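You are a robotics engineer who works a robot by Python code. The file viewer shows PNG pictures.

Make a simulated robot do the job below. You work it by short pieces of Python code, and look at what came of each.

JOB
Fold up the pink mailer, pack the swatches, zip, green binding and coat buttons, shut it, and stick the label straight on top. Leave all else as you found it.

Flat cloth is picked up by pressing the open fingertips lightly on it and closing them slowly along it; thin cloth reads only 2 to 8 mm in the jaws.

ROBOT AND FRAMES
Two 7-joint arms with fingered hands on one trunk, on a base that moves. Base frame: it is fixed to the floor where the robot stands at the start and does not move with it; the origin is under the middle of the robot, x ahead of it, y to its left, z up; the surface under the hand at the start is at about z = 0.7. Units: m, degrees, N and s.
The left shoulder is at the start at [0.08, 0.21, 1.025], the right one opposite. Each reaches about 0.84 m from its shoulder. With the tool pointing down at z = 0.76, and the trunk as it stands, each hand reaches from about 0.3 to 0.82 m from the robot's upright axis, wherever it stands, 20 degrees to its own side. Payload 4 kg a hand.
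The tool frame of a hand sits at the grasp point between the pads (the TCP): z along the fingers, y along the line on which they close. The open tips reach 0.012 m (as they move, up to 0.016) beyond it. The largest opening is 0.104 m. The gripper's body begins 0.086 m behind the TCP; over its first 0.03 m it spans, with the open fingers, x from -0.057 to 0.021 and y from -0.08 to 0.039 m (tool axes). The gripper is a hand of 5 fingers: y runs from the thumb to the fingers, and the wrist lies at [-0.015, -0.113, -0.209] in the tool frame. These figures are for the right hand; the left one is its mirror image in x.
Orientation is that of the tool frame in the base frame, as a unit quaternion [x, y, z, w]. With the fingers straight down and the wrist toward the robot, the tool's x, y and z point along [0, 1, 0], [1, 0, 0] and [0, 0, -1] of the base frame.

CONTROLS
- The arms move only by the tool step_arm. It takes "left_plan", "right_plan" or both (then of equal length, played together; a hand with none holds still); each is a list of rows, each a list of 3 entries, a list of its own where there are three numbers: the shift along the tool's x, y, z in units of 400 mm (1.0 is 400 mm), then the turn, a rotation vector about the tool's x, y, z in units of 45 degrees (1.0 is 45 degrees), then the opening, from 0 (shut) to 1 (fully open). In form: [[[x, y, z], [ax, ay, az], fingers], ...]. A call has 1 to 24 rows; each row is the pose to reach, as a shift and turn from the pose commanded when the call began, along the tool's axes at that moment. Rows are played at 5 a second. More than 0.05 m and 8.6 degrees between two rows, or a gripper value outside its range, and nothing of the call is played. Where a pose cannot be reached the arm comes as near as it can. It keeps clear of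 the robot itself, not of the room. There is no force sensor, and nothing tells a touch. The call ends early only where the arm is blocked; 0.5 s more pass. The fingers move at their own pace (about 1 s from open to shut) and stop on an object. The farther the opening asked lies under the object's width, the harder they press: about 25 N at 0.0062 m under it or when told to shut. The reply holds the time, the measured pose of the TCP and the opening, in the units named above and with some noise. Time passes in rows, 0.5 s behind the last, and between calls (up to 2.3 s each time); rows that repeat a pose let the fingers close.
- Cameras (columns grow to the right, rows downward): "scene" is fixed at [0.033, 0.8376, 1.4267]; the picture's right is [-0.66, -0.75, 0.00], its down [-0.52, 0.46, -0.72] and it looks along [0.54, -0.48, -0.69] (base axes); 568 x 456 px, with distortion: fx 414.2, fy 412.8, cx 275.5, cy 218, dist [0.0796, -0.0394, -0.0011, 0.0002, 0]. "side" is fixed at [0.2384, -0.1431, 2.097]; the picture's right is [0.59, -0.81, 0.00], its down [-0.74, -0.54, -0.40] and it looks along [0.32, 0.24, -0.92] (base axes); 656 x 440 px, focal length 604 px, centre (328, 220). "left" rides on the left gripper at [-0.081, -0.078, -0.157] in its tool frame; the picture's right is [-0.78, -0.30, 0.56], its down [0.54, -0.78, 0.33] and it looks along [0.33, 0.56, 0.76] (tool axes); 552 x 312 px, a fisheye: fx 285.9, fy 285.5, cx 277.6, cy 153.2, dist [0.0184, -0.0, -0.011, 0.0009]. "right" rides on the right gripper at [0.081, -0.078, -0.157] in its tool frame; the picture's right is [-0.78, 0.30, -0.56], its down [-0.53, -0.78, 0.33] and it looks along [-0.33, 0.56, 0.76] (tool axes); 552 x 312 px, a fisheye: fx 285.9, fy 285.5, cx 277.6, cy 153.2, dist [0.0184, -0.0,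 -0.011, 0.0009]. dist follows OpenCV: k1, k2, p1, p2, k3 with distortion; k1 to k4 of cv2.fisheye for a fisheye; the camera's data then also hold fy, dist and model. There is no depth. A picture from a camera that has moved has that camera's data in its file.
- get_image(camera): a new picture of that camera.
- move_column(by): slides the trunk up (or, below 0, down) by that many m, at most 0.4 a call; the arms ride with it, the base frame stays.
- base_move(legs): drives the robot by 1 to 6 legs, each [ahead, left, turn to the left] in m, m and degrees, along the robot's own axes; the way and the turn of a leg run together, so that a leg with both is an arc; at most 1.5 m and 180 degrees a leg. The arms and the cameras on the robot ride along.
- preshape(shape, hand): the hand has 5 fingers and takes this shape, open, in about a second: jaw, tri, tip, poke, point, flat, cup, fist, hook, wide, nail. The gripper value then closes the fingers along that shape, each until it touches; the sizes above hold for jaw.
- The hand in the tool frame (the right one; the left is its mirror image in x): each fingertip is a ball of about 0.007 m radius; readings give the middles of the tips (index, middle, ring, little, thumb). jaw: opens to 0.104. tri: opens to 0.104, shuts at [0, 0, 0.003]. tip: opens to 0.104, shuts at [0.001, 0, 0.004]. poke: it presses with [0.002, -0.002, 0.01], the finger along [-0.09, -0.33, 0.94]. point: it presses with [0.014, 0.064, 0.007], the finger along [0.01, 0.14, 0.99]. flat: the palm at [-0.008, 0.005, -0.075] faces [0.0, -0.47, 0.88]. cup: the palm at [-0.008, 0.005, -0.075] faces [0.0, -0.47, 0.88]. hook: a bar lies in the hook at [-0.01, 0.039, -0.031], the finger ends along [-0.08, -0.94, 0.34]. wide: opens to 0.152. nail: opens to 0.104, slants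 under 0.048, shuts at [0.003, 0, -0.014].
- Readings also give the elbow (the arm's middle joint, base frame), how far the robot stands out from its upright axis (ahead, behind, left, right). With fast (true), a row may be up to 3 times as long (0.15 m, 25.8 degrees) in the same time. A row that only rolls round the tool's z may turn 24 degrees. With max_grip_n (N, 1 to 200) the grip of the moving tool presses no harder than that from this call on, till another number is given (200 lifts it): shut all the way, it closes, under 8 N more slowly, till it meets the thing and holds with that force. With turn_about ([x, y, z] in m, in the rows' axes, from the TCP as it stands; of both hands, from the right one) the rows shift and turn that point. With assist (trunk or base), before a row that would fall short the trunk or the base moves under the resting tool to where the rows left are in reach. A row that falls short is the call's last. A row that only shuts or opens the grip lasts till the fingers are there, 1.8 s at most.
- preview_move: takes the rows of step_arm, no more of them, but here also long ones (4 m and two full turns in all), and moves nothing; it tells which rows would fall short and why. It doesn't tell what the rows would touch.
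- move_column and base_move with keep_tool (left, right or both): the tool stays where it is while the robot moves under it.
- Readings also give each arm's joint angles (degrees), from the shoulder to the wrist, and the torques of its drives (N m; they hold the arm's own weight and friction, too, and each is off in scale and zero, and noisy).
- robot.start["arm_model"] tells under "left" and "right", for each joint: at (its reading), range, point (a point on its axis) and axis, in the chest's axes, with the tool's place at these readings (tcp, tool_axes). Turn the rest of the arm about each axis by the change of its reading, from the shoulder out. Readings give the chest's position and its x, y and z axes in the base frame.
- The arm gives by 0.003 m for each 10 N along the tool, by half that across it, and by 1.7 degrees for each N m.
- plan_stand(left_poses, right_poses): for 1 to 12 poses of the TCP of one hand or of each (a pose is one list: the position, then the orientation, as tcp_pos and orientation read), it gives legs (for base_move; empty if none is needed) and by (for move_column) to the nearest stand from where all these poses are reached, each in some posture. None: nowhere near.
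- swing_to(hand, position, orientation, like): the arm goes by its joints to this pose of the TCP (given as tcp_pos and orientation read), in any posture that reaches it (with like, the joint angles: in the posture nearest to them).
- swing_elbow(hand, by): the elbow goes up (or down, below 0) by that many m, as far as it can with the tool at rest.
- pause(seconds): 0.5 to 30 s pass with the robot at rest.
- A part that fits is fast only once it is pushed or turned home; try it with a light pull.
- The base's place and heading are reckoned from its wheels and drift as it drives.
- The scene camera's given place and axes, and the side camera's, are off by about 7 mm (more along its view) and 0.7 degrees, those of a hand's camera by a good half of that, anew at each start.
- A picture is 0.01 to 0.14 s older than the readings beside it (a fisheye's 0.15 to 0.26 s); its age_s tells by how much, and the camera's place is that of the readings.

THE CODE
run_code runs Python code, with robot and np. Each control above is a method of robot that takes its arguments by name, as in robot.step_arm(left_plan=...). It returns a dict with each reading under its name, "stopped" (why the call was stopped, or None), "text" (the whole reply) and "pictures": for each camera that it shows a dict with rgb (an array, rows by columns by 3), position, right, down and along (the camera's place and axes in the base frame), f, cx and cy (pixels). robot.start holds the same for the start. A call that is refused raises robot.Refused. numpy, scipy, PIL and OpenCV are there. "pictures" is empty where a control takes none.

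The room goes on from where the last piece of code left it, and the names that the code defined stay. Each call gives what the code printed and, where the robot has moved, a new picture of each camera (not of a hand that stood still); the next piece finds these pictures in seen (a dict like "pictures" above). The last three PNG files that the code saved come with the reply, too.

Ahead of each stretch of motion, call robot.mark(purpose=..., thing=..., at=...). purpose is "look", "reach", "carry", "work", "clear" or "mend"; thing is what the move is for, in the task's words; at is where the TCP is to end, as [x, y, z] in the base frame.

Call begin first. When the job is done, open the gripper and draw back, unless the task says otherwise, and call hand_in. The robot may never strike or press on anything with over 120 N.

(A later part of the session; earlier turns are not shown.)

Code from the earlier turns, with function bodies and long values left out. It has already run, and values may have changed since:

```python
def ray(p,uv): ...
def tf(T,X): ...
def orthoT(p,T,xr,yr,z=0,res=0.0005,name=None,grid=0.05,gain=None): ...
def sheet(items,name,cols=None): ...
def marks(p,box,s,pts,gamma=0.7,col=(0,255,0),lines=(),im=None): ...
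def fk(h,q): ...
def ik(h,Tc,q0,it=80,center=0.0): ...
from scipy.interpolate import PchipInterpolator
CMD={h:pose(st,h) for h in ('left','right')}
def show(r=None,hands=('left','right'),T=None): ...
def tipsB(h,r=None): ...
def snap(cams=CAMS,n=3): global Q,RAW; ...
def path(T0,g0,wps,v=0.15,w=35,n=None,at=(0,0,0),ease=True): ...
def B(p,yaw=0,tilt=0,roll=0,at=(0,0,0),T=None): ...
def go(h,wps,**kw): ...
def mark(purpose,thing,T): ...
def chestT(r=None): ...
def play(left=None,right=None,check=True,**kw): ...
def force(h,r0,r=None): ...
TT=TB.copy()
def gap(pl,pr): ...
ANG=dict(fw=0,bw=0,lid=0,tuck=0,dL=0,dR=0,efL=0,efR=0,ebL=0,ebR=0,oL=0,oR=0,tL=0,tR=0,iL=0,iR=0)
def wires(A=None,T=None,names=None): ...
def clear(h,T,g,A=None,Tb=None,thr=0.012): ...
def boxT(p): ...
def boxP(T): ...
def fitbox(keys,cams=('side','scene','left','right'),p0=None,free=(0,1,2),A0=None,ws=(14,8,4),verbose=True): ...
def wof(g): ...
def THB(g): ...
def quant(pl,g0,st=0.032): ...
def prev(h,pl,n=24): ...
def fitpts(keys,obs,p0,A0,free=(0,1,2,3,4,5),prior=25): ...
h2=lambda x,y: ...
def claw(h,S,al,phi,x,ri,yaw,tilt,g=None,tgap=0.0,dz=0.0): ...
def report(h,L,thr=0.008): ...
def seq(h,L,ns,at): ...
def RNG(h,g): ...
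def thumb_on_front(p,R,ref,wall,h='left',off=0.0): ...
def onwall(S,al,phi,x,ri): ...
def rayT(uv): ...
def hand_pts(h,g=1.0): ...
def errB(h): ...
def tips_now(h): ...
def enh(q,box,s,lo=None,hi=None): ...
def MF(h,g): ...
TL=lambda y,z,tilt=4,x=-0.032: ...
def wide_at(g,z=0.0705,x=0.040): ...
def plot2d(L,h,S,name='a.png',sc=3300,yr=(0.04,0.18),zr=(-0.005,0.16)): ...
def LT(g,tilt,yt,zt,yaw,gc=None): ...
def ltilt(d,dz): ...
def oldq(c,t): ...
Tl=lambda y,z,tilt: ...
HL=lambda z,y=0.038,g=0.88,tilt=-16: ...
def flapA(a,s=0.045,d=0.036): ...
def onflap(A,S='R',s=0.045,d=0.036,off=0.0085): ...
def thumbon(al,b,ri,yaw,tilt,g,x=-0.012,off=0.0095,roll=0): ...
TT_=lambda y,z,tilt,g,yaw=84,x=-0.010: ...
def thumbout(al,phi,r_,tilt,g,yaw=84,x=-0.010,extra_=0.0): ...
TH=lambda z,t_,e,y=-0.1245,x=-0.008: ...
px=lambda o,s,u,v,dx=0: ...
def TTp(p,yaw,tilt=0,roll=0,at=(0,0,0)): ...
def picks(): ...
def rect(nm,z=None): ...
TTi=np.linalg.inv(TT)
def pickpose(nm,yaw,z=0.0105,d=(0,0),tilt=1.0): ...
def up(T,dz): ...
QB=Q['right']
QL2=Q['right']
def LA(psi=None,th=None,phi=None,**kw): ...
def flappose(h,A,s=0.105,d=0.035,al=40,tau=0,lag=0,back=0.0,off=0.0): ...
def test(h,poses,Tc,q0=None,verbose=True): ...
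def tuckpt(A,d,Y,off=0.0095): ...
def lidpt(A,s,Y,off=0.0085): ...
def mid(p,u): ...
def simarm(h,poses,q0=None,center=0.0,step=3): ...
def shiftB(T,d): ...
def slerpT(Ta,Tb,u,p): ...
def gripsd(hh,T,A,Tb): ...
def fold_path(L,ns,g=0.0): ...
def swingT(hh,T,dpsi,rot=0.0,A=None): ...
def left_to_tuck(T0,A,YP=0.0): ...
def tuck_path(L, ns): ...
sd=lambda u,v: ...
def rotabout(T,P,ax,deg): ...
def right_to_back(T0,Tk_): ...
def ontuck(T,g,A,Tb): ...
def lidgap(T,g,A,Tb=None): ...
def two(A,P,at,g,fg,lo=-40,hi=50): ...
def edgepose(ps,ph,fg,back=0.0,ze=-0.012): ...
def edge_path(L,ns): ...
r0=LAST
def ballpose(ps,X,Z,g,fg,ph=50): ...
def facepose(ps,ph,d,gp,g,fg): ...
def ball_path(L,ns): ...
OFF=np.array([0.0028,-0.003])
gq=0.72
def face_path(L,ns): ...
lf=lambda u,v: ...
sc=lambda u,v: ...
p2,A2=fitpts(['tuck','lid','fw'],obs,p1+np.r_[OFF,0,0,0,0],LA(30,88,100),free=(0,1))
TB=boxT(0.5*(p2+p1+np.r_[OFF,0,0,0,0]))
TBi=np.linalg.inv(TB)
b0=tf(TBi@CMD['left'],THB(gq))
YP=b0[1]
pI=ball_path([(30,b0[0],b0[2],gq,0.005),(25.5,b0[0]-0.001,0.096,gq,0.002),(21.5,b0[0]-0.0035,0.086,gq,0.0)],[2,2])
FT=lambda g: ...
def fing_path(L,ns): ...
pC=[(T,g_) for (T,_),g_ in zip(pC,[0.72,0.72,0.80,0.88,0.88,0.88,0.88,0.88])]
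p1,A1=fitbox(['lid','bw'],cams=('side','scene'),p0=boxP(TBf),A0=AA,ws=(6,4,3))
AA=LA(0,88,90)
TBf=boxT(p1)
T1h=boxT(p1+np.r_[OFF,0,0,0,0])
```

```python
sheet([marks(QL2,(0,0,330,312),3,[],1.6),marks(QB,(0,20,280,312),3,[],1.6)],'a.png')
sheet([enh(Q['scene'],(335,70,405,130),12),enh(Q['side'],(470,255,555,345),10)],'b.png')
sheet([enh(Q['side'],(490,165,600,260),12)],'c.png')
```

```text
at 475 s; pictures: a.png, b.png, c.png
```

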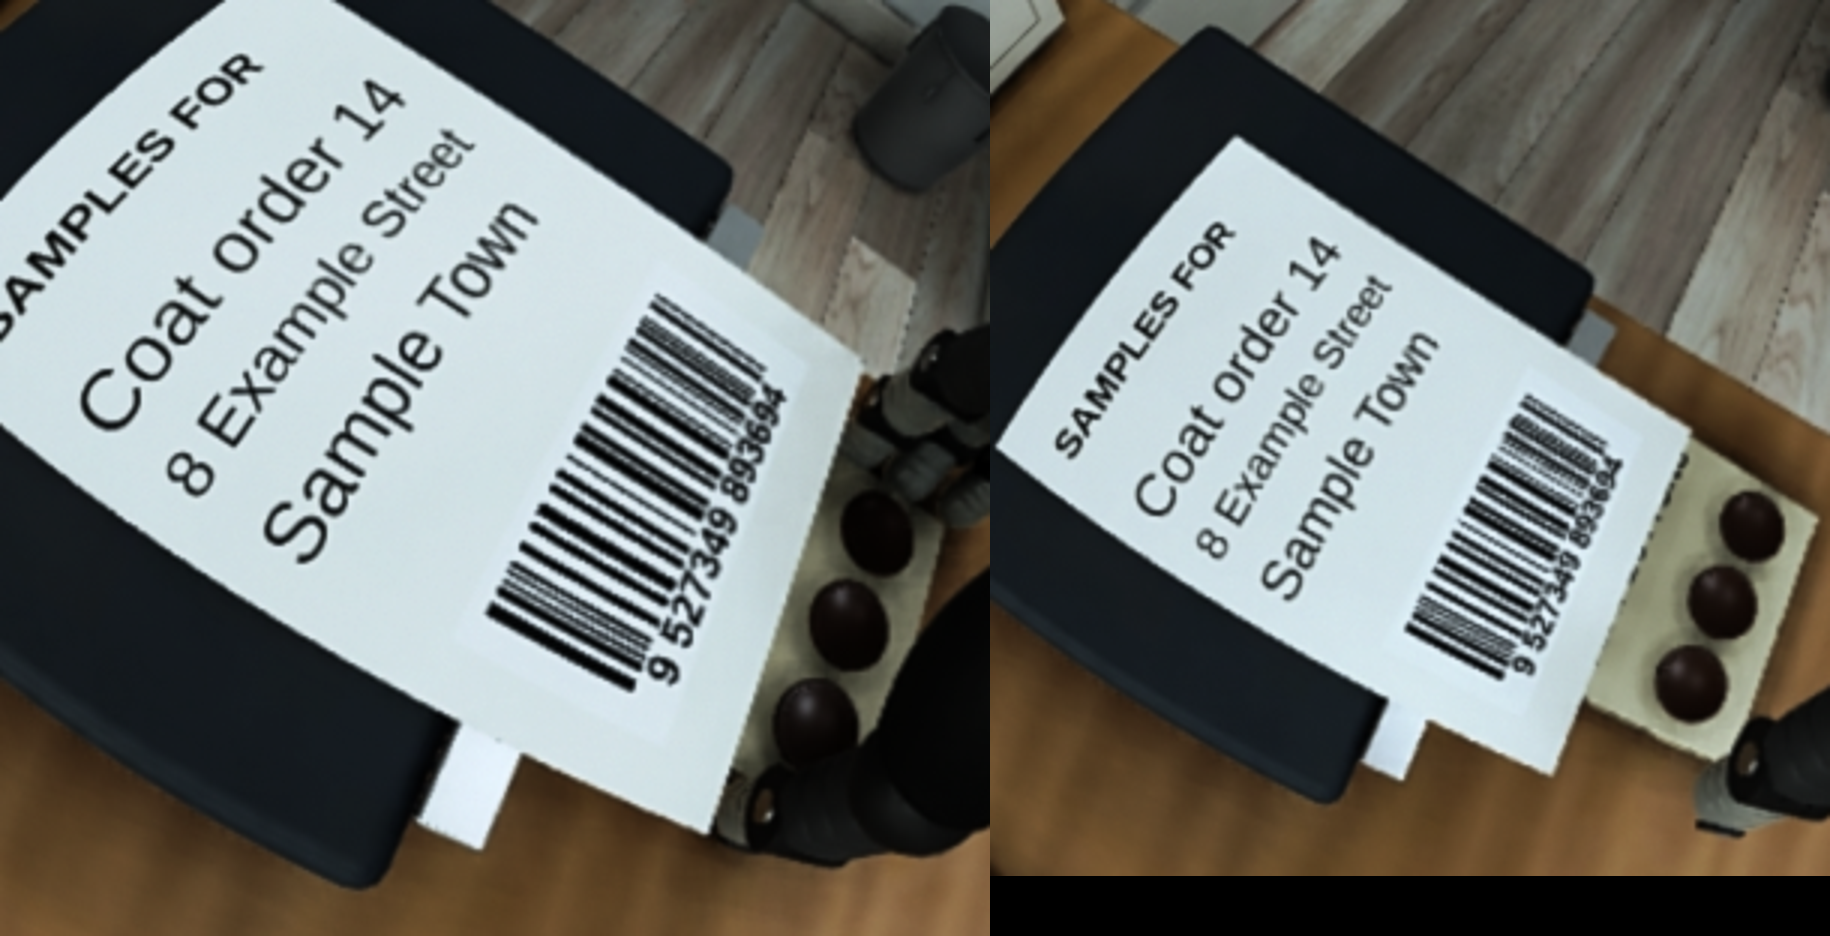

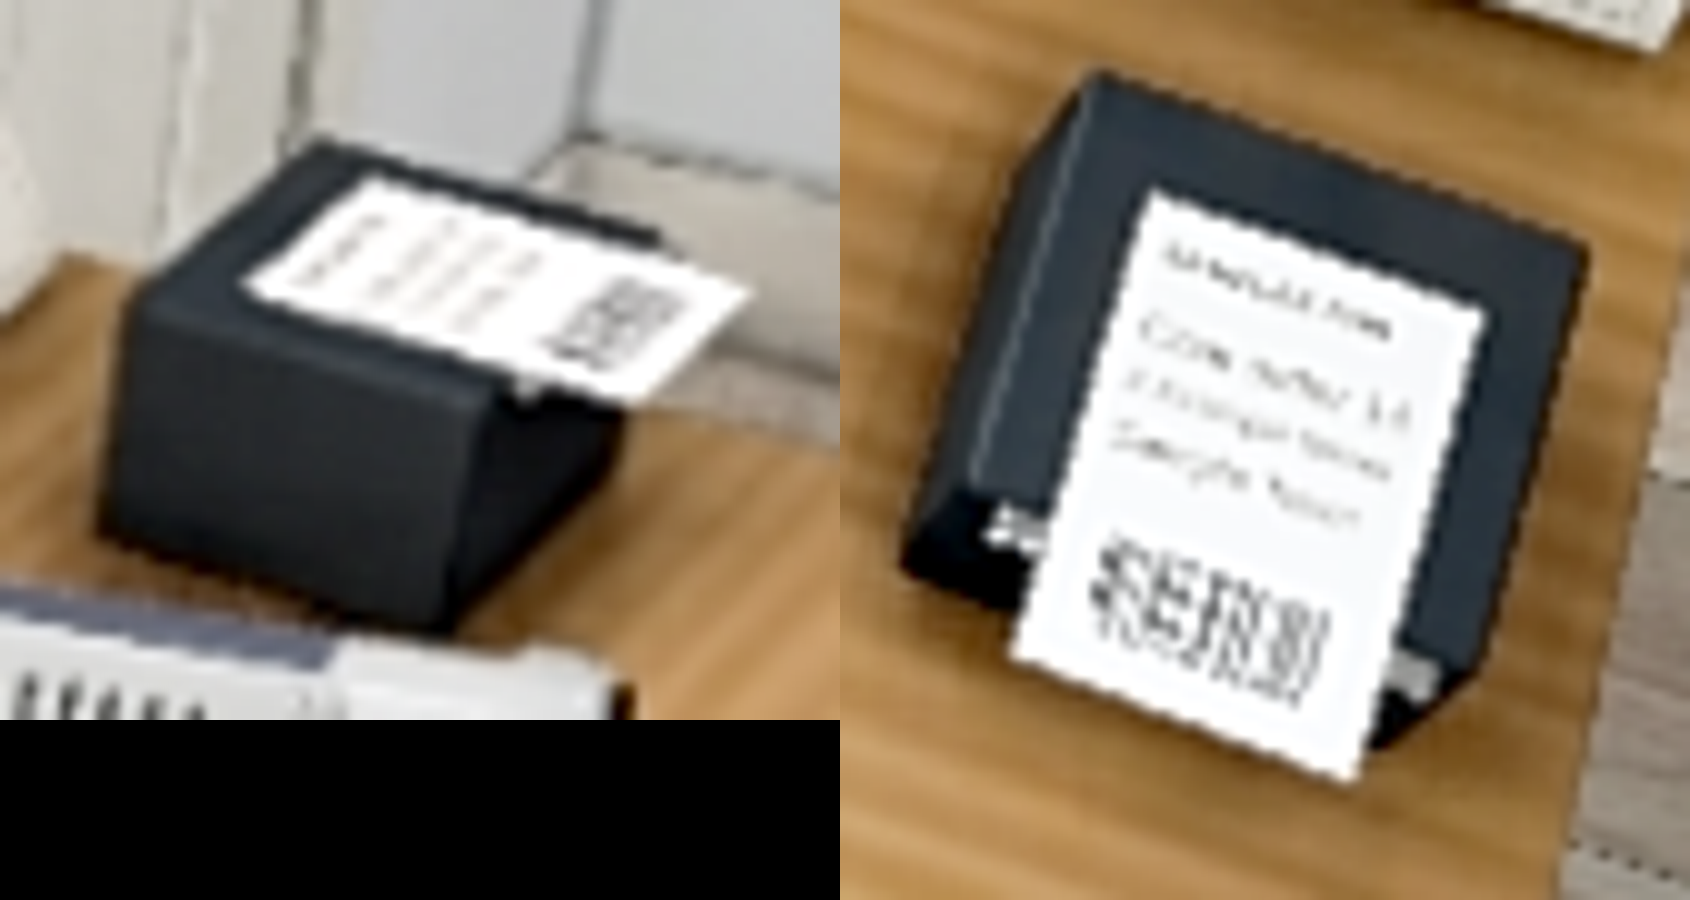

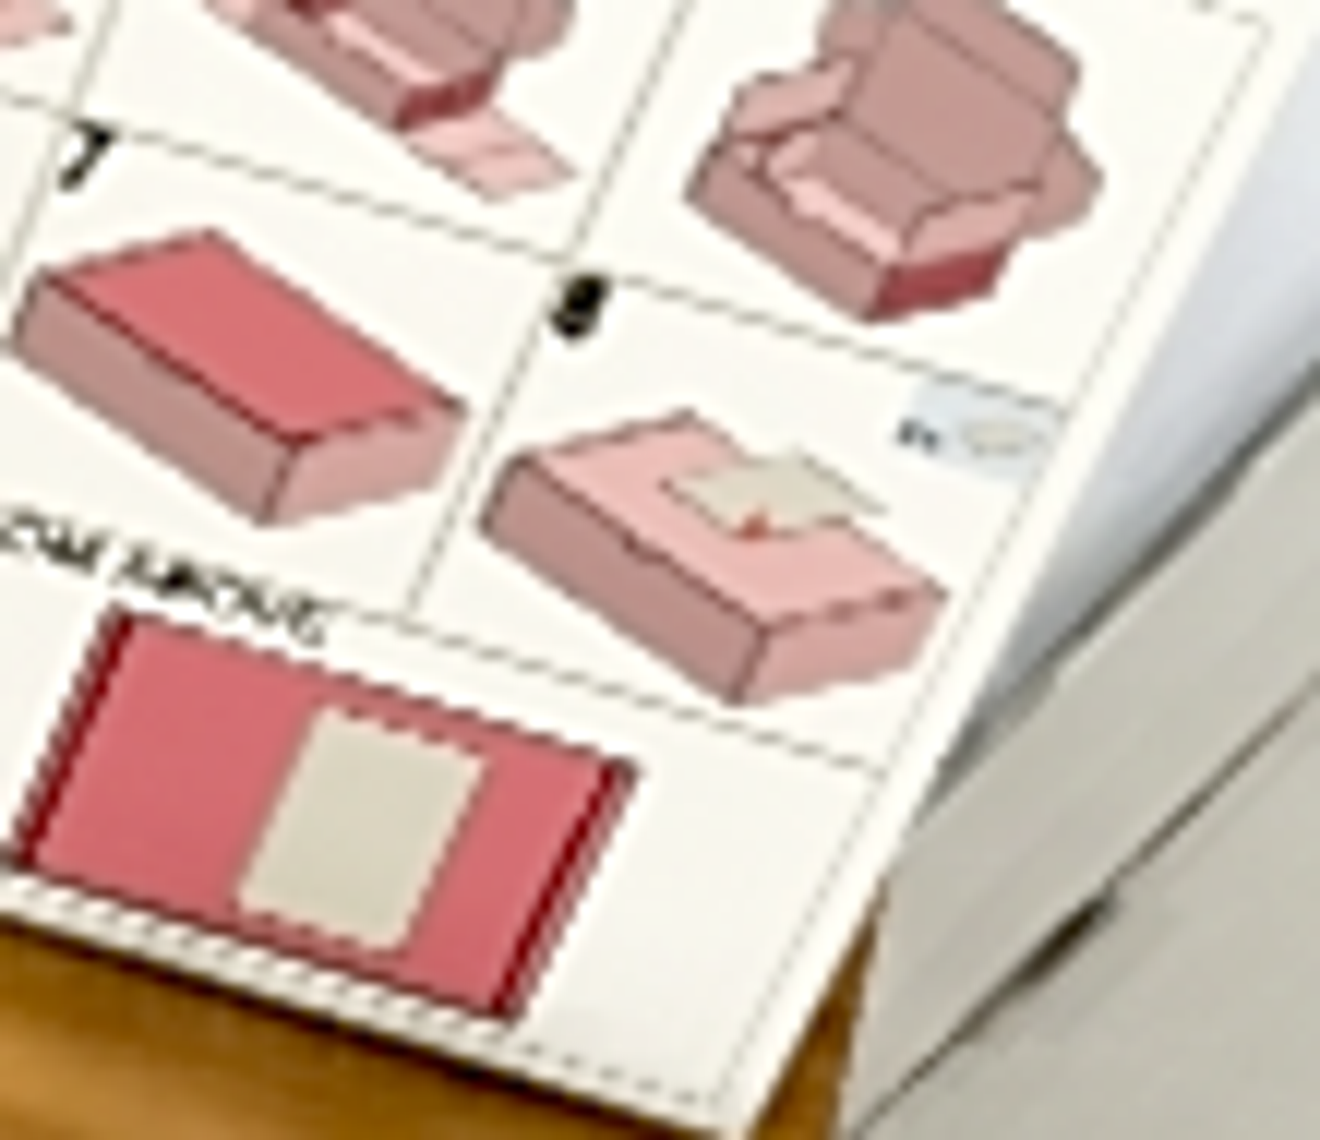

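```python
cB={'fr':(232.8,162.2),'fl':(187.2,277.8),'rr':(81.5,64.8),'rl':(1.8,167.2)}; cL={'fr':(287.2,120.5),'fl':(235.8,277.8)}
cS={'fr':(470+(1353-840)/10-.5,255+783/10-.5),'fl':(470+(1012-840)/10-.5,255+657/10-.5),'rr':(470+(1488-840)/10-.5,255+308/10-.5),'rl':(470+(1152-840)/10-.5,255+190/10-.5)}
cC={'fr':(335+757/12-.5,70+290/12-.5),'fl':(335+637/12-.5,70+408/12-.5),'rr':(335+370/12-.5,70+178/12-.5),'rl':(335+240/12-.5,70+287/12-.5)}
def tri2(obs):
    A=np.zeros((3,3)); b=np.zeros(3); Ls=[]
    for q,uv in obs:
        d=ray(q,np.array(uv,float)); d=np.ravel(d); d=d/np.linalg.norm(d); M=np.eye(3)-np.outer(d,d); A+=M; b+=M@q['position']; Ls.append((M,np.array(q['position'])))
    x=np.linalg.solve(A,b); return tf(TTi,x).round(4),[round(float(np.linalg.norm(M@(x-p)))*1e3,1) for M,p in Ls]
for k in cB:
    if k in cL: print(k,'hand',tri2([(QB,cB[k]),(QL2,cL[k])]))
    print(k,'fixed',tri2([(Q['side'],cS[k]),(Q['scene'],cC[k])]),'hand+scene',tri2([(QB,cB[k]),(Q['scene'],cC[k])]))
```

```text
fr hand (array([ 0.0244, -0.8364,  0.071 ]), [0.3, 0.3])
fr fixed (array([ 0.022 , -0.8348,  0.074 ]), [0.9, 0.9]) hand+scene (array([ 0.0233, -0.8375,  0.0712]), [1.6, 1.6])
fl hand (array([ 0.0282, -0.7591,  0.0752]), [0.2, 0.2])
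fl fixed (array([ 0.0253, -0.7575,  0.0734]), [0.5, 0.5]) hand+scene (array([ 0.0262, -0.7595,  0.0717]), [0.9, 0.9])
rr fixed (array([ 0.1385, -0.8402,  0.0752]), [1.5, 1.5]) hand+scene (array([ 0.1372, -0.8383,  0.0759]), [0.8, 0.8])
rl fixed (array([ 0.1417, -0.7619,  0.0751]), [0.7, 0.7]) hand+scene (array([ 0.1417, -0.7637,  0.074 ]), [0.0, 0.0])
at 475 s; pictures: none, as the robot has not moved
```

```python
pB={'pl':((1405-990)/3-.5,780/3+19.5),'pr':((1616-990)/3-.5,326/3+19.5)}; pL_={'pl':(485/3-.5,850/3-.5),'pr':(765/3-.5,228/3-.5)}
for k in pB: print(k,tri2([(QB,pB[k]),(QL2,pL_[k])]))
a=orthoT(QB,TT,(0.0,0.18),(-0.88,-0.72),0.073,0.0002,grid=0.02); b=orthoT(QL2,TT,(0.0,0.18),(-0.88,-0.72),0.073,0.0002,grid=0.02)
sheet([a,b],'a.png')
LY=-2.4
Tl=TTp([0.0395,-0.7985,0.0755],LY-90,0)
TB=boxT(boxP(TBf)+np.r_[OFF,0,0,0,0]); TBi=np.linalg.inv(TB); ANG.update(bw=89.5,fw=89); ANG.update(LA(0,88,90))
for tl in (0,):
    Tpl=B((-0.043,-0.012,0.086),-90,tl)
    rows=[(B((0.115,-0.1,0.11),60,5,-3),0.8),(TTp([0.02,-0.42,0.16],-10,5),0.9),(TTp([-0.01,-0.72,0.14],-80,0),0.95),(up(Tl,0.03),0.95),(Tl,0.95),(TTp([-0.03,-0.79,0.10],LY-90),0.7),(B((-0.06,-0.35,0.13),-95),0.7),(up(Tpl,0.03),0.7),(Tpl,0.7),(B((0.05,-0.012,0.083),-90,tl),0.5)]
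    print(prev('right',rows))
    simarm('right',[r_[0] for r_ in rows],center=0.02,step=1)
```

```text
pl (array([ 0.0528, -0.7486,  0.0793]), [0.3, 0.3])
pr (array([ 0.0484, -0.8494,  0.0709]), [0.2, 0.2])
right hand would fall short: row 4, 5, 6, 7, 8, 9, 10 (row 4: joint 4 at its end (1 is at the shoulder); short by 0.053 m and 181.0 degrees; no clear posture reaches the last pose from here; it does with the base 0.071 m ahead and 0.071 to the left and the tru
right 0 [-25.  56.  35.  62.   6. -88. -62.] 0.0000 elbow [-0.22 -0.17  0.19] wrist [ 0.05 -0.22  0.31]
right 1 [-35.  42.  46. 110. -33. -93. -10.] 0.0000 elbow [-0.28 -0.17  0.14] wrist [-0.12 -0.29  0.36]
right 2 [ -3.  57.  56.  89. -67. -83.  22.] 0.0000 elbow [-0.19 -0.26  0.2 ] wrist [-0.09 -0.5   0.35]
right 3 [ 13.  65.  55.  60. -75. -76.  44.] 0.0000 elbow [-0.17 -0.33  0.23] wrist [-0.03 -0.58  0.31]
right 4 [ 13.  62.  56.  58. -75. -73.  46.] 0.0000 elbow [-0.17 -0.33  0.22] wrist [-0.03 -0.58  0.28]
right 5 [  6.  58.  61.  79. -71. -76.  32.] 0.0000 elbow [-0.18 -0.29  0.21] wrist [-0.09 -0.56  0.31]
right 6 [-48.  55.  61.  96. -88. -98.  55.] 0.0000 elbow [-0.29 -0.1   0.19] wrist [-0.07 -0.24  0.34]
right 7 [ -64.   74.   62.   44.  -93. -112.  109.] 0.0000 elbow [-0.33 -0.02  0.28] wrist [-0.06  0.1   0.33]
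right 8 [ -65.   73.   67.   42.  -96. -108.  112.] 0.0000 elbow [-0.33 -0.02  0.28] wrist [-0.06  0.1   0.3 ]
right 9 [ -33.   85.   66.    2.  -93. -107.  135.] 0.1031 elbow [-0.19 -0.11  0.34] wrist [0.04 0.1  0.29]
at 475 s; pictures: scene, side, a.png
```

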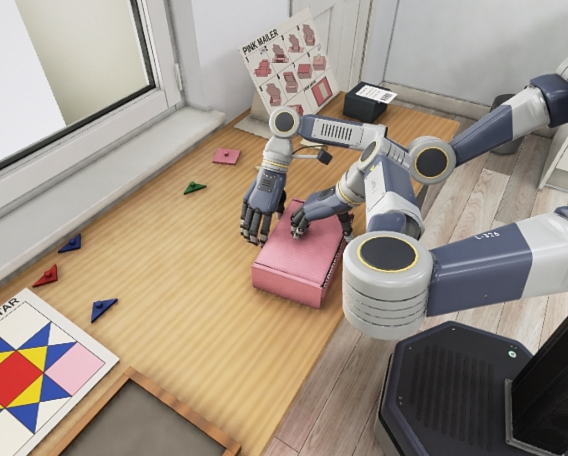

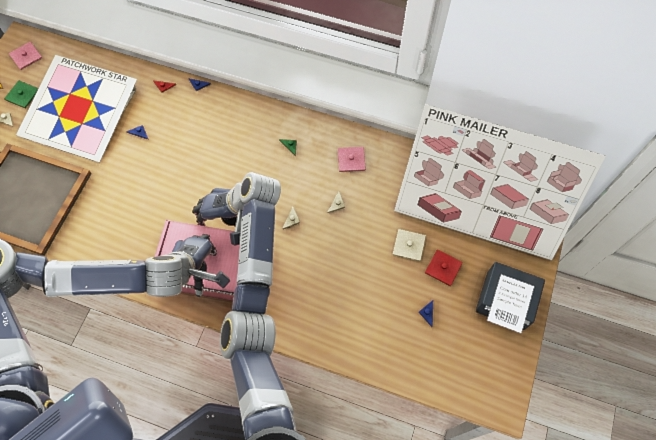

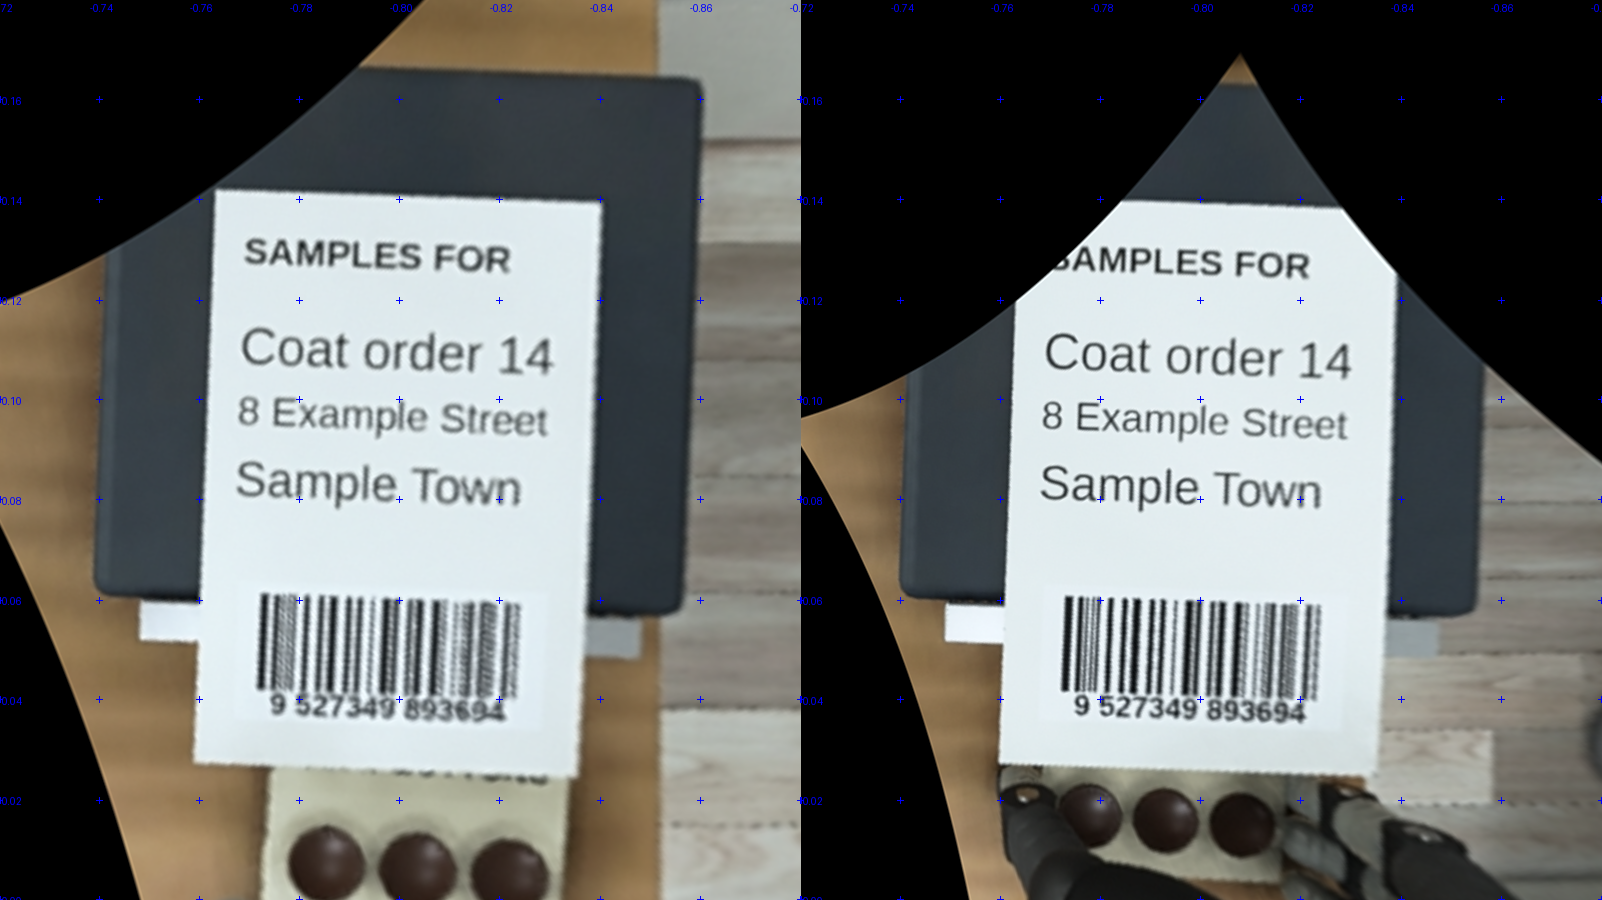

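```python
LY=-2.1; LE=np.array([0.026,-0.7973,0.073])   # middle of the label's free edge (table frame)
ul=np.array([np.cos(np.radians(LY)),np.sin(np.radians(LY)),0])
PAT=np.array([0,-0.0005,0.0035])
def labpose(inn,dz=0,tilt=66): return TTp(LE+ul*inn+[0,0,dz],LY,tilt,at=PAT)
Tg=labpose(0.0135); Tpre=labpose(-0.035,0.004)
print(clear('right',Tg,0.25,ANG,TB,0.03),clear('right',Tpre,0.25,ANG,TB,0.03))
Tk0=CMD['right']
WR=[(shiftB(Tk0,[0.012,-0.025,0.05]),0.8),(TTp([0.07,-0.30,0.15],62,12),0.6),(TTp([0.0,-0.58,0.15],20,42),0.4),(labpose(-0.05,0.03,62),0.25),(Tpre,0.25)]
pR=quant(path(Tk0,0.8,WR,v=0.22,w=43),0.8); print(len(pR),prev('right',pR+[(Tg,0.25)]))
o=simarm('right',[T for T,_ in pR]+[Tg],center=0.02,step=4)
Tpl=B((-0.045,-0.012,0.101),0,76,at=PAT)
rows=pR[3::4]+[(Tpre,0.25),(Tg,0.25),(labpose(0.0,0.05,78),0),(TTp([-0.06,-0.6,0.15],3,80),0),(TTp([-0.09,-0.35,0.15],6,80),0),(up(Tpl,0.035),0),(Tpl,0),(shiftB(Tpl,[-0.04,0,0.01]),0.2)]
print(prev('right',rows)); o=simarm('right',[T for T,_ in rows],center=0.02,step=1)
print(clear('right',Tpl,0.0,ANG,TB,0.03))
```

```text
{'table': (8, '14')} {}
22 every row is in reach
right 0 [-22.  67.  30.  33.   9. -89. -78.] 0.0000 elbow [-0.19 -0.17  0.24] wrist [ 0.11 -0.14  0.29]
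right 4 [-19.  59.  33.  61.  13. -99. -68.] 0.0000 elbow [-0.2  -0.19  0.2 ] wrist [ 0.06 -0.25  0.33]
right 8 [ -11.   41.   39.   93.   26. -100.  -59.] 0.0000 elbow [-0.25 -0.24  0.13] wrist [-0.07 -0.39  0.31]
right 12 [  5.  21.  50. 107.  52. -89. -60.] 0.0000 elbow [-0.33 -0.28  0.09] wrist [-0.22 -0.5   0.25]
right 16 [ 28.  21.  54.  94.  69. -86. -75.] 0.0000 elbow [-0.34 -0.32  0.09] wrist [-0.31 -0.6   0.19]
right 20 [ 41.  24.  53.  73.  81. -78. -94.] 0.0000 elbow [-0.33 -0.35  0.09] wrist [-0.34 -0.65  0.1 ]
right 22 [  41.   30.   52.   56.   84.  -74. -108.] 0.0000 elbow [-0.31 -0.37  0.11] wrist [-0.27 -0.66  0.06]
right hand would fall short: row 11, 12, 13 (row 11: the arm would meet the robot's body; short by 0.109 m and 2.0 degrees; another posture of the arm reaches the last pose; with assist the robot looks for a place from which the rows are in reach)
right 0 [-21.  63.  33.  52.  10. -97. -71.] 0.0000 elbow [-0.19 -0.18  0.22] wrist [ 0.08 -0.21  0.33]
right 1 [ -17.   49.   43.   86.   16. -103.  -63.] 0.0000 elbow [-0.23 -0.21  0.16] wrist [-0.03 -0.36  0.33]
right 2 [ -9.  32.  62. 106.  38. -98. -65.] 0.0000 elbow [-0.29 -0.24  0.11] wrist [-0.18 -0.48  0.27]
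right 3 [ 10.  27.  72. 100.  59. -93. -74.] 0.0000 elbow [-0.3  -0.29  0.1 ] wrist [-0.29 -0.57  0.2 ]
right 4 [ 33.  32.  70.  76.  67. -89. -92.] 0.0000 elbow [-0.29 -0.36  0.11] wrist [-0.34 -0.65  0.12]
right 5 [  35.   31.   70.   63.   75.  -85. -105.] 0.0000 elbow [-0.3  -0.36  0.11] wrist [-0.32 -0.65  0.06]
right 6 [  36.   35.   66.   56.   74.  -79. -109.] 0.0000 elbow [-0.28 -0.37  0.12] wrist [-0.27 -0.66  0.06]
right 7 [  35.   35.   68.   57.   84.  -84. -110.] 0.0000 elbow [-0.28 -0.37  0.12] wrist [-0.28 -0.66  0.06]
right 8 [ -42.   28.  132.   98.   98.  -87. -103.] 0.0000 elbow [-0.33 -0.17  0.11] wrist [-0.33 -0.47  0.08]
right 9 [-107.   53.  147.  108.  118.  -66. -146.] 0.0356 elbow [-0.52 -0.05  0.21] wrist [-0.31 -0.23  0.08]
right 10 [ -89.   79.  147.   83.   95.  -81. -172.] 0.0275 elbow [-0.44  0.01  0.33] wrist [-0.28 -0.03  0.08]
right 11 [ -88.   73.  147.   76.   98.  -82. -172.] 0.0345 elbow [-0.44  0.    0.3 ] wrist [-0.28 -0.03  0.04]
right 12 [ -96.   74.  147.   82.  104.  -82. -172.] 0.0404 elbow [-0.48 -0.    0.31] wrist [-0.32 -0.03  0.05]
{'fw': (4, '5'), 'lid': (7, '4-5'), 'tuck': (7, '4-5')}
at 475 s; pictures: scene, side
```

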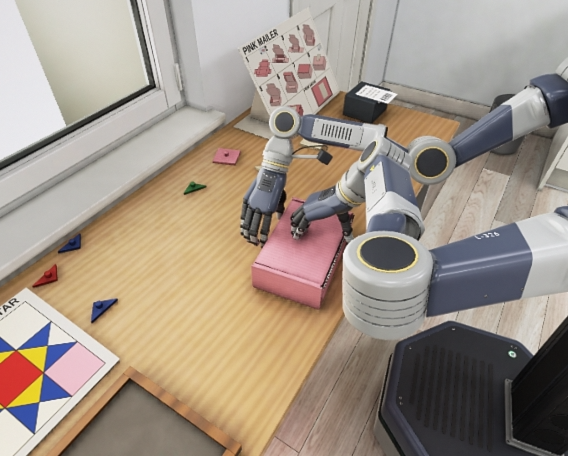

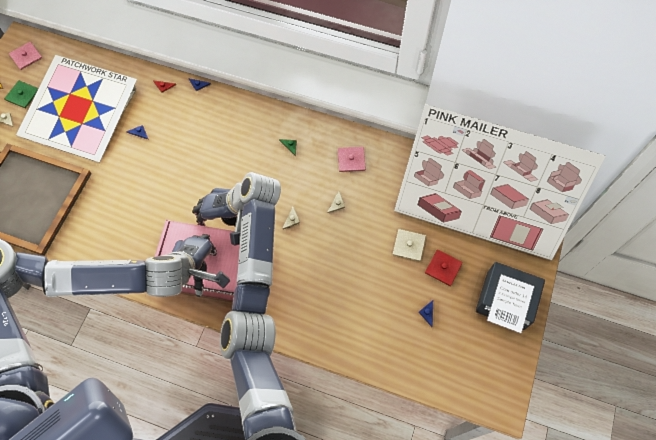

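```python
carry=[Tpre,Tg,labpose(0.0,0.05,78),TTp([-0.02,-0.68,0.16],0,80),TTp([-0.04,-0.55,0.16],3,80),TTp([-0.06,-0.42,0.16],5,80),TTp([-0.07,-0.3,0.155],7,80),up(Tpl,0.035),Tpl,shiftB(Tpl,[-0.04,0,0.01])]
Tc=chestT()
for seed in ([70,60,-60,56,-20,-70,-20],[80,75,-90,60,160,-70,-60],[75,60,-60,56,-10,70,30],[60,30,-10,60,150,-60,-110]):
    q,e=ik('right',np.linalg.inv(Tc)@Tpre,seed,it=200); print('seed',seed,e); simarm('right',carry,q0=q,center=0.01,step=1)
```

```text
seed [70, 60, -60, 56, -20, -70, -20] 5.931966971382083e-05
right 0 [ 102.   23.  -42.   63.  128.  -56. -111.] 0.0000 elbow [-0.46 -0.39  0.09] wrist [-0.32 -0.65  0.06]
right 1 [  88.   27.  -34.   56.  131.  -52. -116.] 0.0000 elbow [-0.43 -0.41  0.1 ] wrist [-0.27 -0.66  0.06]
right 2 [  83.   25.  -24.   57.  137.  -60. -120.] 0.0000 elbow [-0.42 -0.4   0.09] wrist [-0.28 -0.66  0.06]
right 3 [  86.    2.  -23.   87.  124.  -58. -110.] 0.0000 elbow [-0.44 -0.28  0.07] wrist [-0.3  -0.55  0.09]
right 4 [  82.  -20.  -23.  103.  119.  -59. -116.] 0.0000 elbow [-0.46 -0.17  0.1 ] wrist [-0.3  -0.43  0.09]
right 5 [  77.  -41.  -29.  109.  117.  -61. -133.] 0.0000 elbow [-0.49 -0.09  0.16] wrist [-0.3  -0.3   0.09]
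right 6 [  75.  -56.  -38.  104.  117.  -63. -153.] 0.0000 elbow [-0.51 -0.05  0.22] wrist [-0.29 -0.19  0.08]
right 7 [  81.  -66.  -45.   84.  111.  -68. -172.] 0.0302 elbow [-0.5  -0.02  0.26] wrist [-0.28 -0.03  0.08]
right 8 [  87.  -66.  -38.   77.  106.  -76. -172.] 0.0289 elbow [-0.46 -0.01  0.26] wrist [-0.28 -0.03  0.04]
right 9 [  79.  -66.  -36.   82.  111.  -76. -172.] 0.0323 elbow [-0.5  -0.02  0.26] wrist [-0.32 -0.03  0.05]
seed [80, 75, -90, 60, 160, -70, -60] 0.00018162668769629105
right 0 [ 102.   23.  -43.   63.  129.  -55. -111.] 0.0000 elbow [-0.46 -0.39  0.09] wrist [-0.32 -0.65  0.06]
right 1 [  88.   27.  -35.   56.  132.  -52. -116.] 0.0000 elbow [-0.44 -0.41  0.1 ] wrist [-0.27 -0.66  0.06]
right 2 [  83.   25.  -24.   57.  137.  -60. -120.] 0.0000 elbow [-0.42 -0.4   0.09] wrist [-0.28 -0.66  0.06]
right 3 [  87.    2.  -23.   87.  124.  -58. -110.] 0.0000 elbow [-0.44 -0.28  0.07] wrist [-0.3  -0.55  0.09]
right 4 [  82.  -20.  -24.  103.  118.  -59. -116.] 0.0000 elbow [-0.46 -0.17  0.1 ] wrist [-0.3  -0.43  0.09]
right 5 [  77.  -42.  -29.  109.  117.  -61. -133.] 0.0000 elbow [-0.49 -0.09  0.16] wrist [-0.3  -0.3   0.09]
right 6 [  75.  -56.  -38.  104.  116.  -63. -153.] 0.0000 elbow [-0.51 -0.05  0.22] wrist [-0.29 -0.19  0.08]
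right 7 [  81.  -66.  -45.   84.  111.  -68. -172.] 0.0302 elbow [-0.5  -0.02  0.26] wrist [-0.28 -0.03  0.08]
right 8 [  87.  -66.  -38.   77.  106.  -76. -172.] 0.0289 elbow [-0.46 -0.01  0.26] wrist [-0.28 -0.03  0.04]
right 9 [  79.  -66.  -36.   82.  111.  -76. -172.] 0.0323 elbow [-0.5  -0.02  0.26] wrist [-0.32 -0.03  0.05]
seed [75, 60, -60, 56, -10, 70, 30] 0.00017734287570230655
right 0 [104.  24. -46.  63. -50.  55.  68.] 0.0000 elbow [-0.47 -0.39  0.09] wrist [-0.32 -0.65  0.06]
right 1 [ 91.  28. -41.  56. -44.  51.  63.] 0.0000 elbow [-0.44 -0.42  0.1 ] wrist [-0.27 -0.66  0.06]
right 2 [ 89.  26. -33.  57. -37.  59.  58.] 0.0000 elbow [-0.44 -0.41  0.09] wrist [-0.28 -0.66  0.06]
right 3 [ 95.   2. -31.  87. -56.  58.  70.] 0.0000 elbow [-0.44 -0.28  0.07] wrist [-0.3  -0.55  0.09]
right 4 [ 88. -21. -27. 103. -64.  61.  65.] 0.0000 elbow [-0.45 -0.17  0.1 ] wrist [-0.3  -0.43  0.09]
right 5 [ 79. -42. -30. 109. -65.  62.  48.] 0.0000 elbow [-0.49 -0.08  0.16] wrist [-0.3  -0.3   0.09]
right 6 [ 74. -55. -38. 104. -62.  61.  26.] 0.0000 elbow [-0.52 -0.05  0.21] wrist [-0.29 -0.19  0.08]
right 7 [ 74. -64. -52.  83. -56.  60.  -5.] 0.0000 elbow [-0.53 -0.03  0.25] wrist [-0.28 -0.03  0.08]
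right 8 [ 74. -57. -53.  76. -50.  62.  -8.] 0.0000 elbow [-0.52 -0.05  0.22] wrist [-0.28 -0.03  0.04]
right 9 [ 65. -59. -51.  82. -44.  62. -11.] 0.0000 elbow [-0.56 -0.06  0.23] wrist [-0.32 -0.03  0.05]
seed [60, 30, -10, 60, 150, -60, -110] 3.376146914967585e-05
right 0 [  83.   19.  -12.   63.  113.  -62. -106.] 0.0000 elbow [-0.42 -0.37  0.08] wrist [-0.32 -0.65  0.06]
right 1 [  74.   24.  -10.   56.  117.  -58. -111.] 0.0000 elbow [-0.4  -0.39  0.09] wrist [-0.27 -0.66  0.06]
right 2 [  71.   24.   -3.   57.  125.  -64. -116.] 0.0000 elbow [-0.4  -0.39  0.09] wrist [-0.28 -0.66  0.06]
right 3 [  68.    2.   -4.   87.  123.  -59. -110.] 0.0000 elbow [-0.44 -0.28  0.07] wrist [-0.3  -0.55  0.09]
right 4 [  64.  -18.  -11.  103.  126.  -54. -120.] 0.0000 elbow [-0.49 -0.19  0.09] wrist [-0.3  -0.43  0.09]
right 5 [  65.  -37.  -26.  109.  126.  -53. -138.] 0.0000 elbow [-0.53 -0.12  0.14] wrist [-0.3  -0.3   0.09]
right 6 [  69.  -51.  -39.  104.  124.  -57. -157.] 0.0000 elbow [-0.54 -0.07  0.2 ] wrist [-0.29 -0.19  0.08]
right 7 [  81.  -66.  -45.   84.  111.  -68. -172.] 0.0302 elbow [-0.5  -0.02  0.26] wrist [-0.28 -0.03  0.08]
right 8 [  87.  -66.  -38.   77.  106.  -76. -172.] 0.0289 elbow [-0.46 -0.01  0.26] wrist [-0.28 -0.03  0.04]
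right 9 [  79.  -66.  -36.   82.  111.  -76. -172.] 0.0323 elbow [-0.5  -0.02  0.26] wrist [-0.32 -0.03  0.05]
at 475 s; pictures: none, as the robot has not moved
```

```python
Tlift=labpose(-0.01,0.10,80); qL,e=ik('right',np.linalg.inv(Tc)@Tlift,[36,35,66,56,74,-79,-109],it=200); print(qL.round(0),e)
Tover=B((-0.05,-0.05,0.18),0,80,at=PAT)
sols=[]
for seed in ([-10,40,-60,90,84,70,-108],[0,70,-90,90,60,80,-60],[-20,20,-30,90,100,60,-130],[0,70,-90,90,-120,-80,120],[-10,40,-60,90,-96,-70,72]):
    q,e=ik('right',np.linalg.inv(Tc)@Tover,seed,it=200); print('seed',seed,q.round(0),round(e,4),tf(TBi@Tc,fk('right',q)[1][3]).round(2)); sols.append(q)
    simarm('right',[Tpl],q0=q,step=1)
for q in (sols[0],sols[4]):
    print('swing')
    for u in np.linspace(0,1,9):
        T=TTi@Tc@fk('right',qL+(q-qL)*u)[0]; print('  ',T[:3,3].round(3),'z',T[:3,2].round(2),'y',T[:3,1].round(2),'wrist',tf(T,[-0.015,-0.113,-0.209]).round(2),clear('right',TT@T,0,ANG,TB,0.04))
```

```text
[  31.   36.   70.   66.   84.  -84. -102.] 1.7580664984108325e-06
seed [-10, 40, -60, 90, 84, 70, -108] [ 25.  -7. -74.  94.  51.  53. -71.] 0.0001 [-0.48 -0.29  0.07]
right 0 [  5.  14. -79.  76.  78.  79. -73.] 0.0001 elbow [-0.36 -0.31  0.08] wrist [-0.28 -0.03  0.04]
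seed [0, 70, -90, 90, 60, 80, -60] [  27.   24. -105.   94.   86.   82.  -83.] 0.0 [-0.32 -0.36  0.1 ]
right 0 [  7.  20. -89.  76.  86.  85. -74.] 0.0000 elbow [-0.33 -0.32  0.09] wrist [-0.28 -0.03  0.04]
seed [-20, 20, -30, 90, 100, 60, -130] [-17.  -2. -37.  94.  58.  58. -75.] 0.0001 [-0.45 -0.31  0.07]
right 0 [-21.   6. -42.  76.  65.  70. -70.] 0.0000 elbow [-0.41 -0.3   0.07] wrist [-0.28 -0.03  0.04]
seed [0, 70, -90, 90, -120, -80, 120] [  27.   24. -105.   94.  -94.  -82.   97.] 0.0 [-0.32 -0.36  0.1 ]
right 0 [  7.  20. -89.  76. -94. -85. 106.] 0.0000 elbow [-0.33 -0.32  0.09] wrist [-0.28 -0.03  0.04]
seed [-10, 40, -60, 90, -96, -70, 72] [  25.   -7.  -74.   94. -129.  -53.  109.] 0.0001 [-0.48 -0.29  0.07]
right 0 [   5.   14.  -79.   76. -102.  -79.  107.] 0.0001 elbow [-0.36 -0.31  0.08] wrist [-0.28 -0.03  0.04]
swing
   [ 0.013 -0.797  0.174] z [ 0.98 -0.04 -0.17] y [ 0.17 -0.01  0.98] wrist [-0.21 -0.8   0.1 ] {}
   [ 0.068 -0.771  0.141] z [ 0.91 -0.05 -0.41] y [0.41 0.03 0.91] wrist [-0.17 -0.78  0.12] {}
   [ 0.112 -0.725  0.111] z [ 0.82 -0.11 -0.56] y [0.57 0.09 0.82] wrist [-0.12 -0.73  0.14] {}
   [ 0.144 -0.658  0.089] z [ 0.77 -0.19 -0.61] y [0.63 0.17 0.75] wrist [-0.09 -0.65  0.13] {}
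   [ 0.158 -0.567  0.078] z [ 0.78 -0.23 -0.58] y [0.63 0.26 0.74] wrist [-0.08 -0.56  0.12] {}
   [ 0.146 -0.457  0.08 ] z [ 0.83 -0.21 -0.51] y [0.55 0.32 0.77] wrist [-0.09 -0.46  0.11] {'table': (39, '15')}
   [ 0.1   -0.339  0.097] z [ 0.9  -0.12 -0.41] y [0.43 0.32 0.84] wrist [-0.14 -0.36  0.09] {'fw': (6, '15'), 'lid': (16, '15'), 'tuck': (19, '15'), 'dR': (18, '15'), 'efR': (6, '15'), 'oR': (2, '15'), 'tR': (4, '15'), 'iR': (10, '15'), 'table': (36, '15')}
   [ 0.02  -0.235  0.131] z [ 0.96  0.02 -0.29] y [0.28 0.23 0.93] wrist [-0.21 -0.28  0.09] {'fw': (35, '12-13'), 'efR': (37, '12-13'), 'oR': (35, '12-13'), 'tR': (37, '12-13'), 'iR': (37, '12-13')}
   [-0.086 -0.164  0.181] z [ 0.97  0.16 -0.17] y [0.17 0.03 0.98] wrist [-0.31 -0.22  0.11] {}
swing
   [ 0.013 -0.797  0.174] z [ 0.98 -0.04 -0.17] y [ 0.17 -0.01  0.98] wrist [-0.21 -0.8   0.1 ] {}
   [ 0.048 -0.707  0.059] z [ 0.66  0.28 -0.7 ] y [ 0.73 -0.02  0.68] wrist [-0.17 -0.78  0.12] {}
   [ 0.019 -0.659 -0.041] z [ 0.15  0.27 -0.95] y [ 0.99 -0.03  0.15] wrist [-0.12 -0.73  0.14] {'table': (-14, '5-6')}
   [-0.02  -0.653 -0.094] z [-0.2   0.04 -0.98] y [ 0.96 -0.21 -0.2 ] wrist [-0.09 -0.65  0.13] {'table': (-25, '6-12')}
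   [-0.028 -0.653 -0.094] z [-0.28 -0.28 -0.92] y [ 0.9  -0.41 -0.15] wrist [-0.08 -0.56  0.12] {'table': (-26, '6-12')}
   [ 0.002 -0.616 -0.052] z [-0.07 -0.57 -0.82] y [ 0.9 -0.4  0.2] wrist [-0.09 -0.46  0.1 ] {'table': (-18, '6')}
   [ 0.036 -0.508  0.013] z [ 0.36 -0.65 -0.66] y [ 0.79 -0.16  0.59] wrist [-0.14 -0.36  0.09] {'table': (0, '4')}
   [ 0.02  -0.34   0.092] z [ 0.81 -0.38 -0.45] y [0.5  0.05 0.86] wrist [-0.21 -0.28  0.09] {'fw': (3, '15'), 'lid': (9, '15'), 'tuck': (9, '15'), 'dR': (23, '15'), 'efR': (19, '15'), 'oR': (23, '15'), 'tR': (20, '15'), 'iR': (20, '15')}
   [-0.086 -0.164  0.181] z [ 0.97  0.16 -0.17] y [0.17 0.03 0.98] wrist [-0.31 -0.22  0.11] {}
at 475 s; pictures: none, as the robot has not moved
```

```python
print('flange axis in tool',(fk('right',qL)[0][:3,:3].T@fk('right',qL)[2][6]).round(3))
head=pR[3::4]+[(Tpre,0.25),(Tg,0.25)]
for xm,zm,tl in ((0.12,0.19,62),(0.12,0.15,55),(0.08,0.15,50),(0.10,0.25,75),(0.10,0.2,50),(0.05,0.16,40),(0.1,0.12,60)):
    mids=[labpose(0.0,0.06,70),TTp([xm-0.03,-0.7,zm],0,tl+5),TTp([xm,-0.56,zm],3,tl),TTp([xm-0.02,-0.42,zm],5,tl+3),TTp([-0.02,-0.28,0.18],7,74),up(Tpl,0.05),Tpl,shiftB(Tpl,[-0.04,0,0.01])]
    print(xm,zm,tl,prev('right',head+[(T,0) for T in mids]))
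```

```text
flange axis in tool [-0.     0.602  0.799]
0.12 0.19 62 right hand would fall short: row 13, 14, 15 (row 13: joint 3, 7 at its end (1 is at the shoulder); short by 0.019 m and 0.0 degrees; another posture of the arm reaches the last pose; with assist the robot looks for a place from which the rows are in reach)
0.12 0.15 55 every row is in reach
0.08 0.15 50 every row is in reach
0.1 0.25 75 right hand would fall short: row 13, 14, 15 (row 13: joint 3, 7 at its end (1 is at the shoulder); short by 0.019 m and 0.0 degrees; another posture of the arm reaches the last pose; with assist the robot looks for a place from which the rows are in reach)
0.1 0.2 50 every row is in reach
0.05 0.16 40 every row is in reach
0.1 0.12 60 right hand would fall short: row 13, 14, 15 (row 13: joint 3, 7 at its end (1 is at the shoulder); short by 0.019 m and 0.0 degrees; another posture of the arm reaches the last pose; with assist the robot looks for a place from which the rows are in reach)
at 475 s; pictures: scene, side
```

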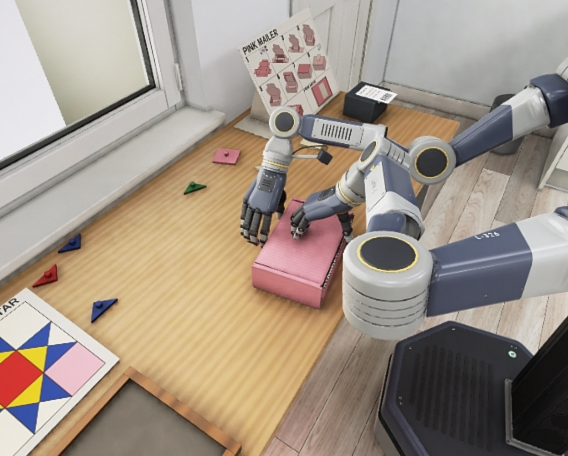

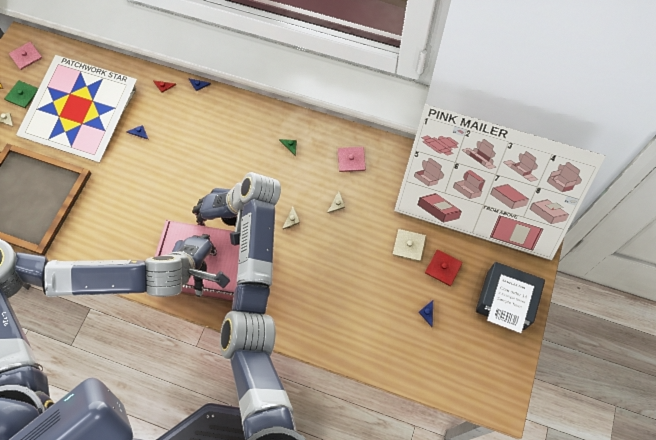

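```python
Tw=B((0.05,0.115,0.15),-75,12,at=THB(0.4))
pLw=quant(go('left',[(shiftB(CMD['left'],[0,0.002,0.022]),0.88),(slerpT(CMD['left'],Tw,0.45,[0.0,0.05,0.14]),0.6),(Tw,0.4)],v=0.11,w=35),0.88)
pLw=[(shiftB(CMD['left'],[0,0,0.007]),0.88)]+pLw
print(len(pLw),prev('left',pLw),gap(pLw,pR)); print([tf(TBi,T[:3,3]).round(3) for T,_ in pLw[:4]],[c for c in (clear('right',T,gg,ANG,TB,0.01) for T,gg in pR) if c])
mark('clear','lid of the pink mailer',pLw[2][0])
r=play(left=pLw[:3],right=pR[:3]); show()
snap(n=4)
sheet([enh(Q['left'],(150,20,480,312),3),enh(Q['scene'],(240,195,360,315),7)],'a.png')
```

```text
16 every row is in reach (np.float64(0.052), 0, 8, 10)
[array([-0.041, -0.015,  0.094]), array([-0.041, -0.014,  0.103]), array([-0.04 , -0.012,  0.113]), array([-0.036, -0.006,  0.119])] []
t 476.3 stopped None ["left joints allow a turn about the tool's z of: [200.0, -80.0]", "right joints allow a turn about the tool's z of: [100.0, -30.0]"]
  left tcp [-0.0407 -0.0116  0.1123] err mm [-0.9  0.1 -0.4] deg 0.1 w 0.095 q [ 29  91 -97 105  58 -74  79] tau [-0.6 11.2  5.2  0.7 -0.8  0.2  0.1]
  right tcp [ 0.1058 -0.0617  0.1147] err mm [ 0.2 -1.4  0.2] deg 0.1 w 0.081 q [-22  66  32  45   9 -96 -74] tau [-0.8 16.3 -0.7  4.6  0.8  0.1  0. ]
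at 476 s; pictures: scene, right, left, side, a.png
```

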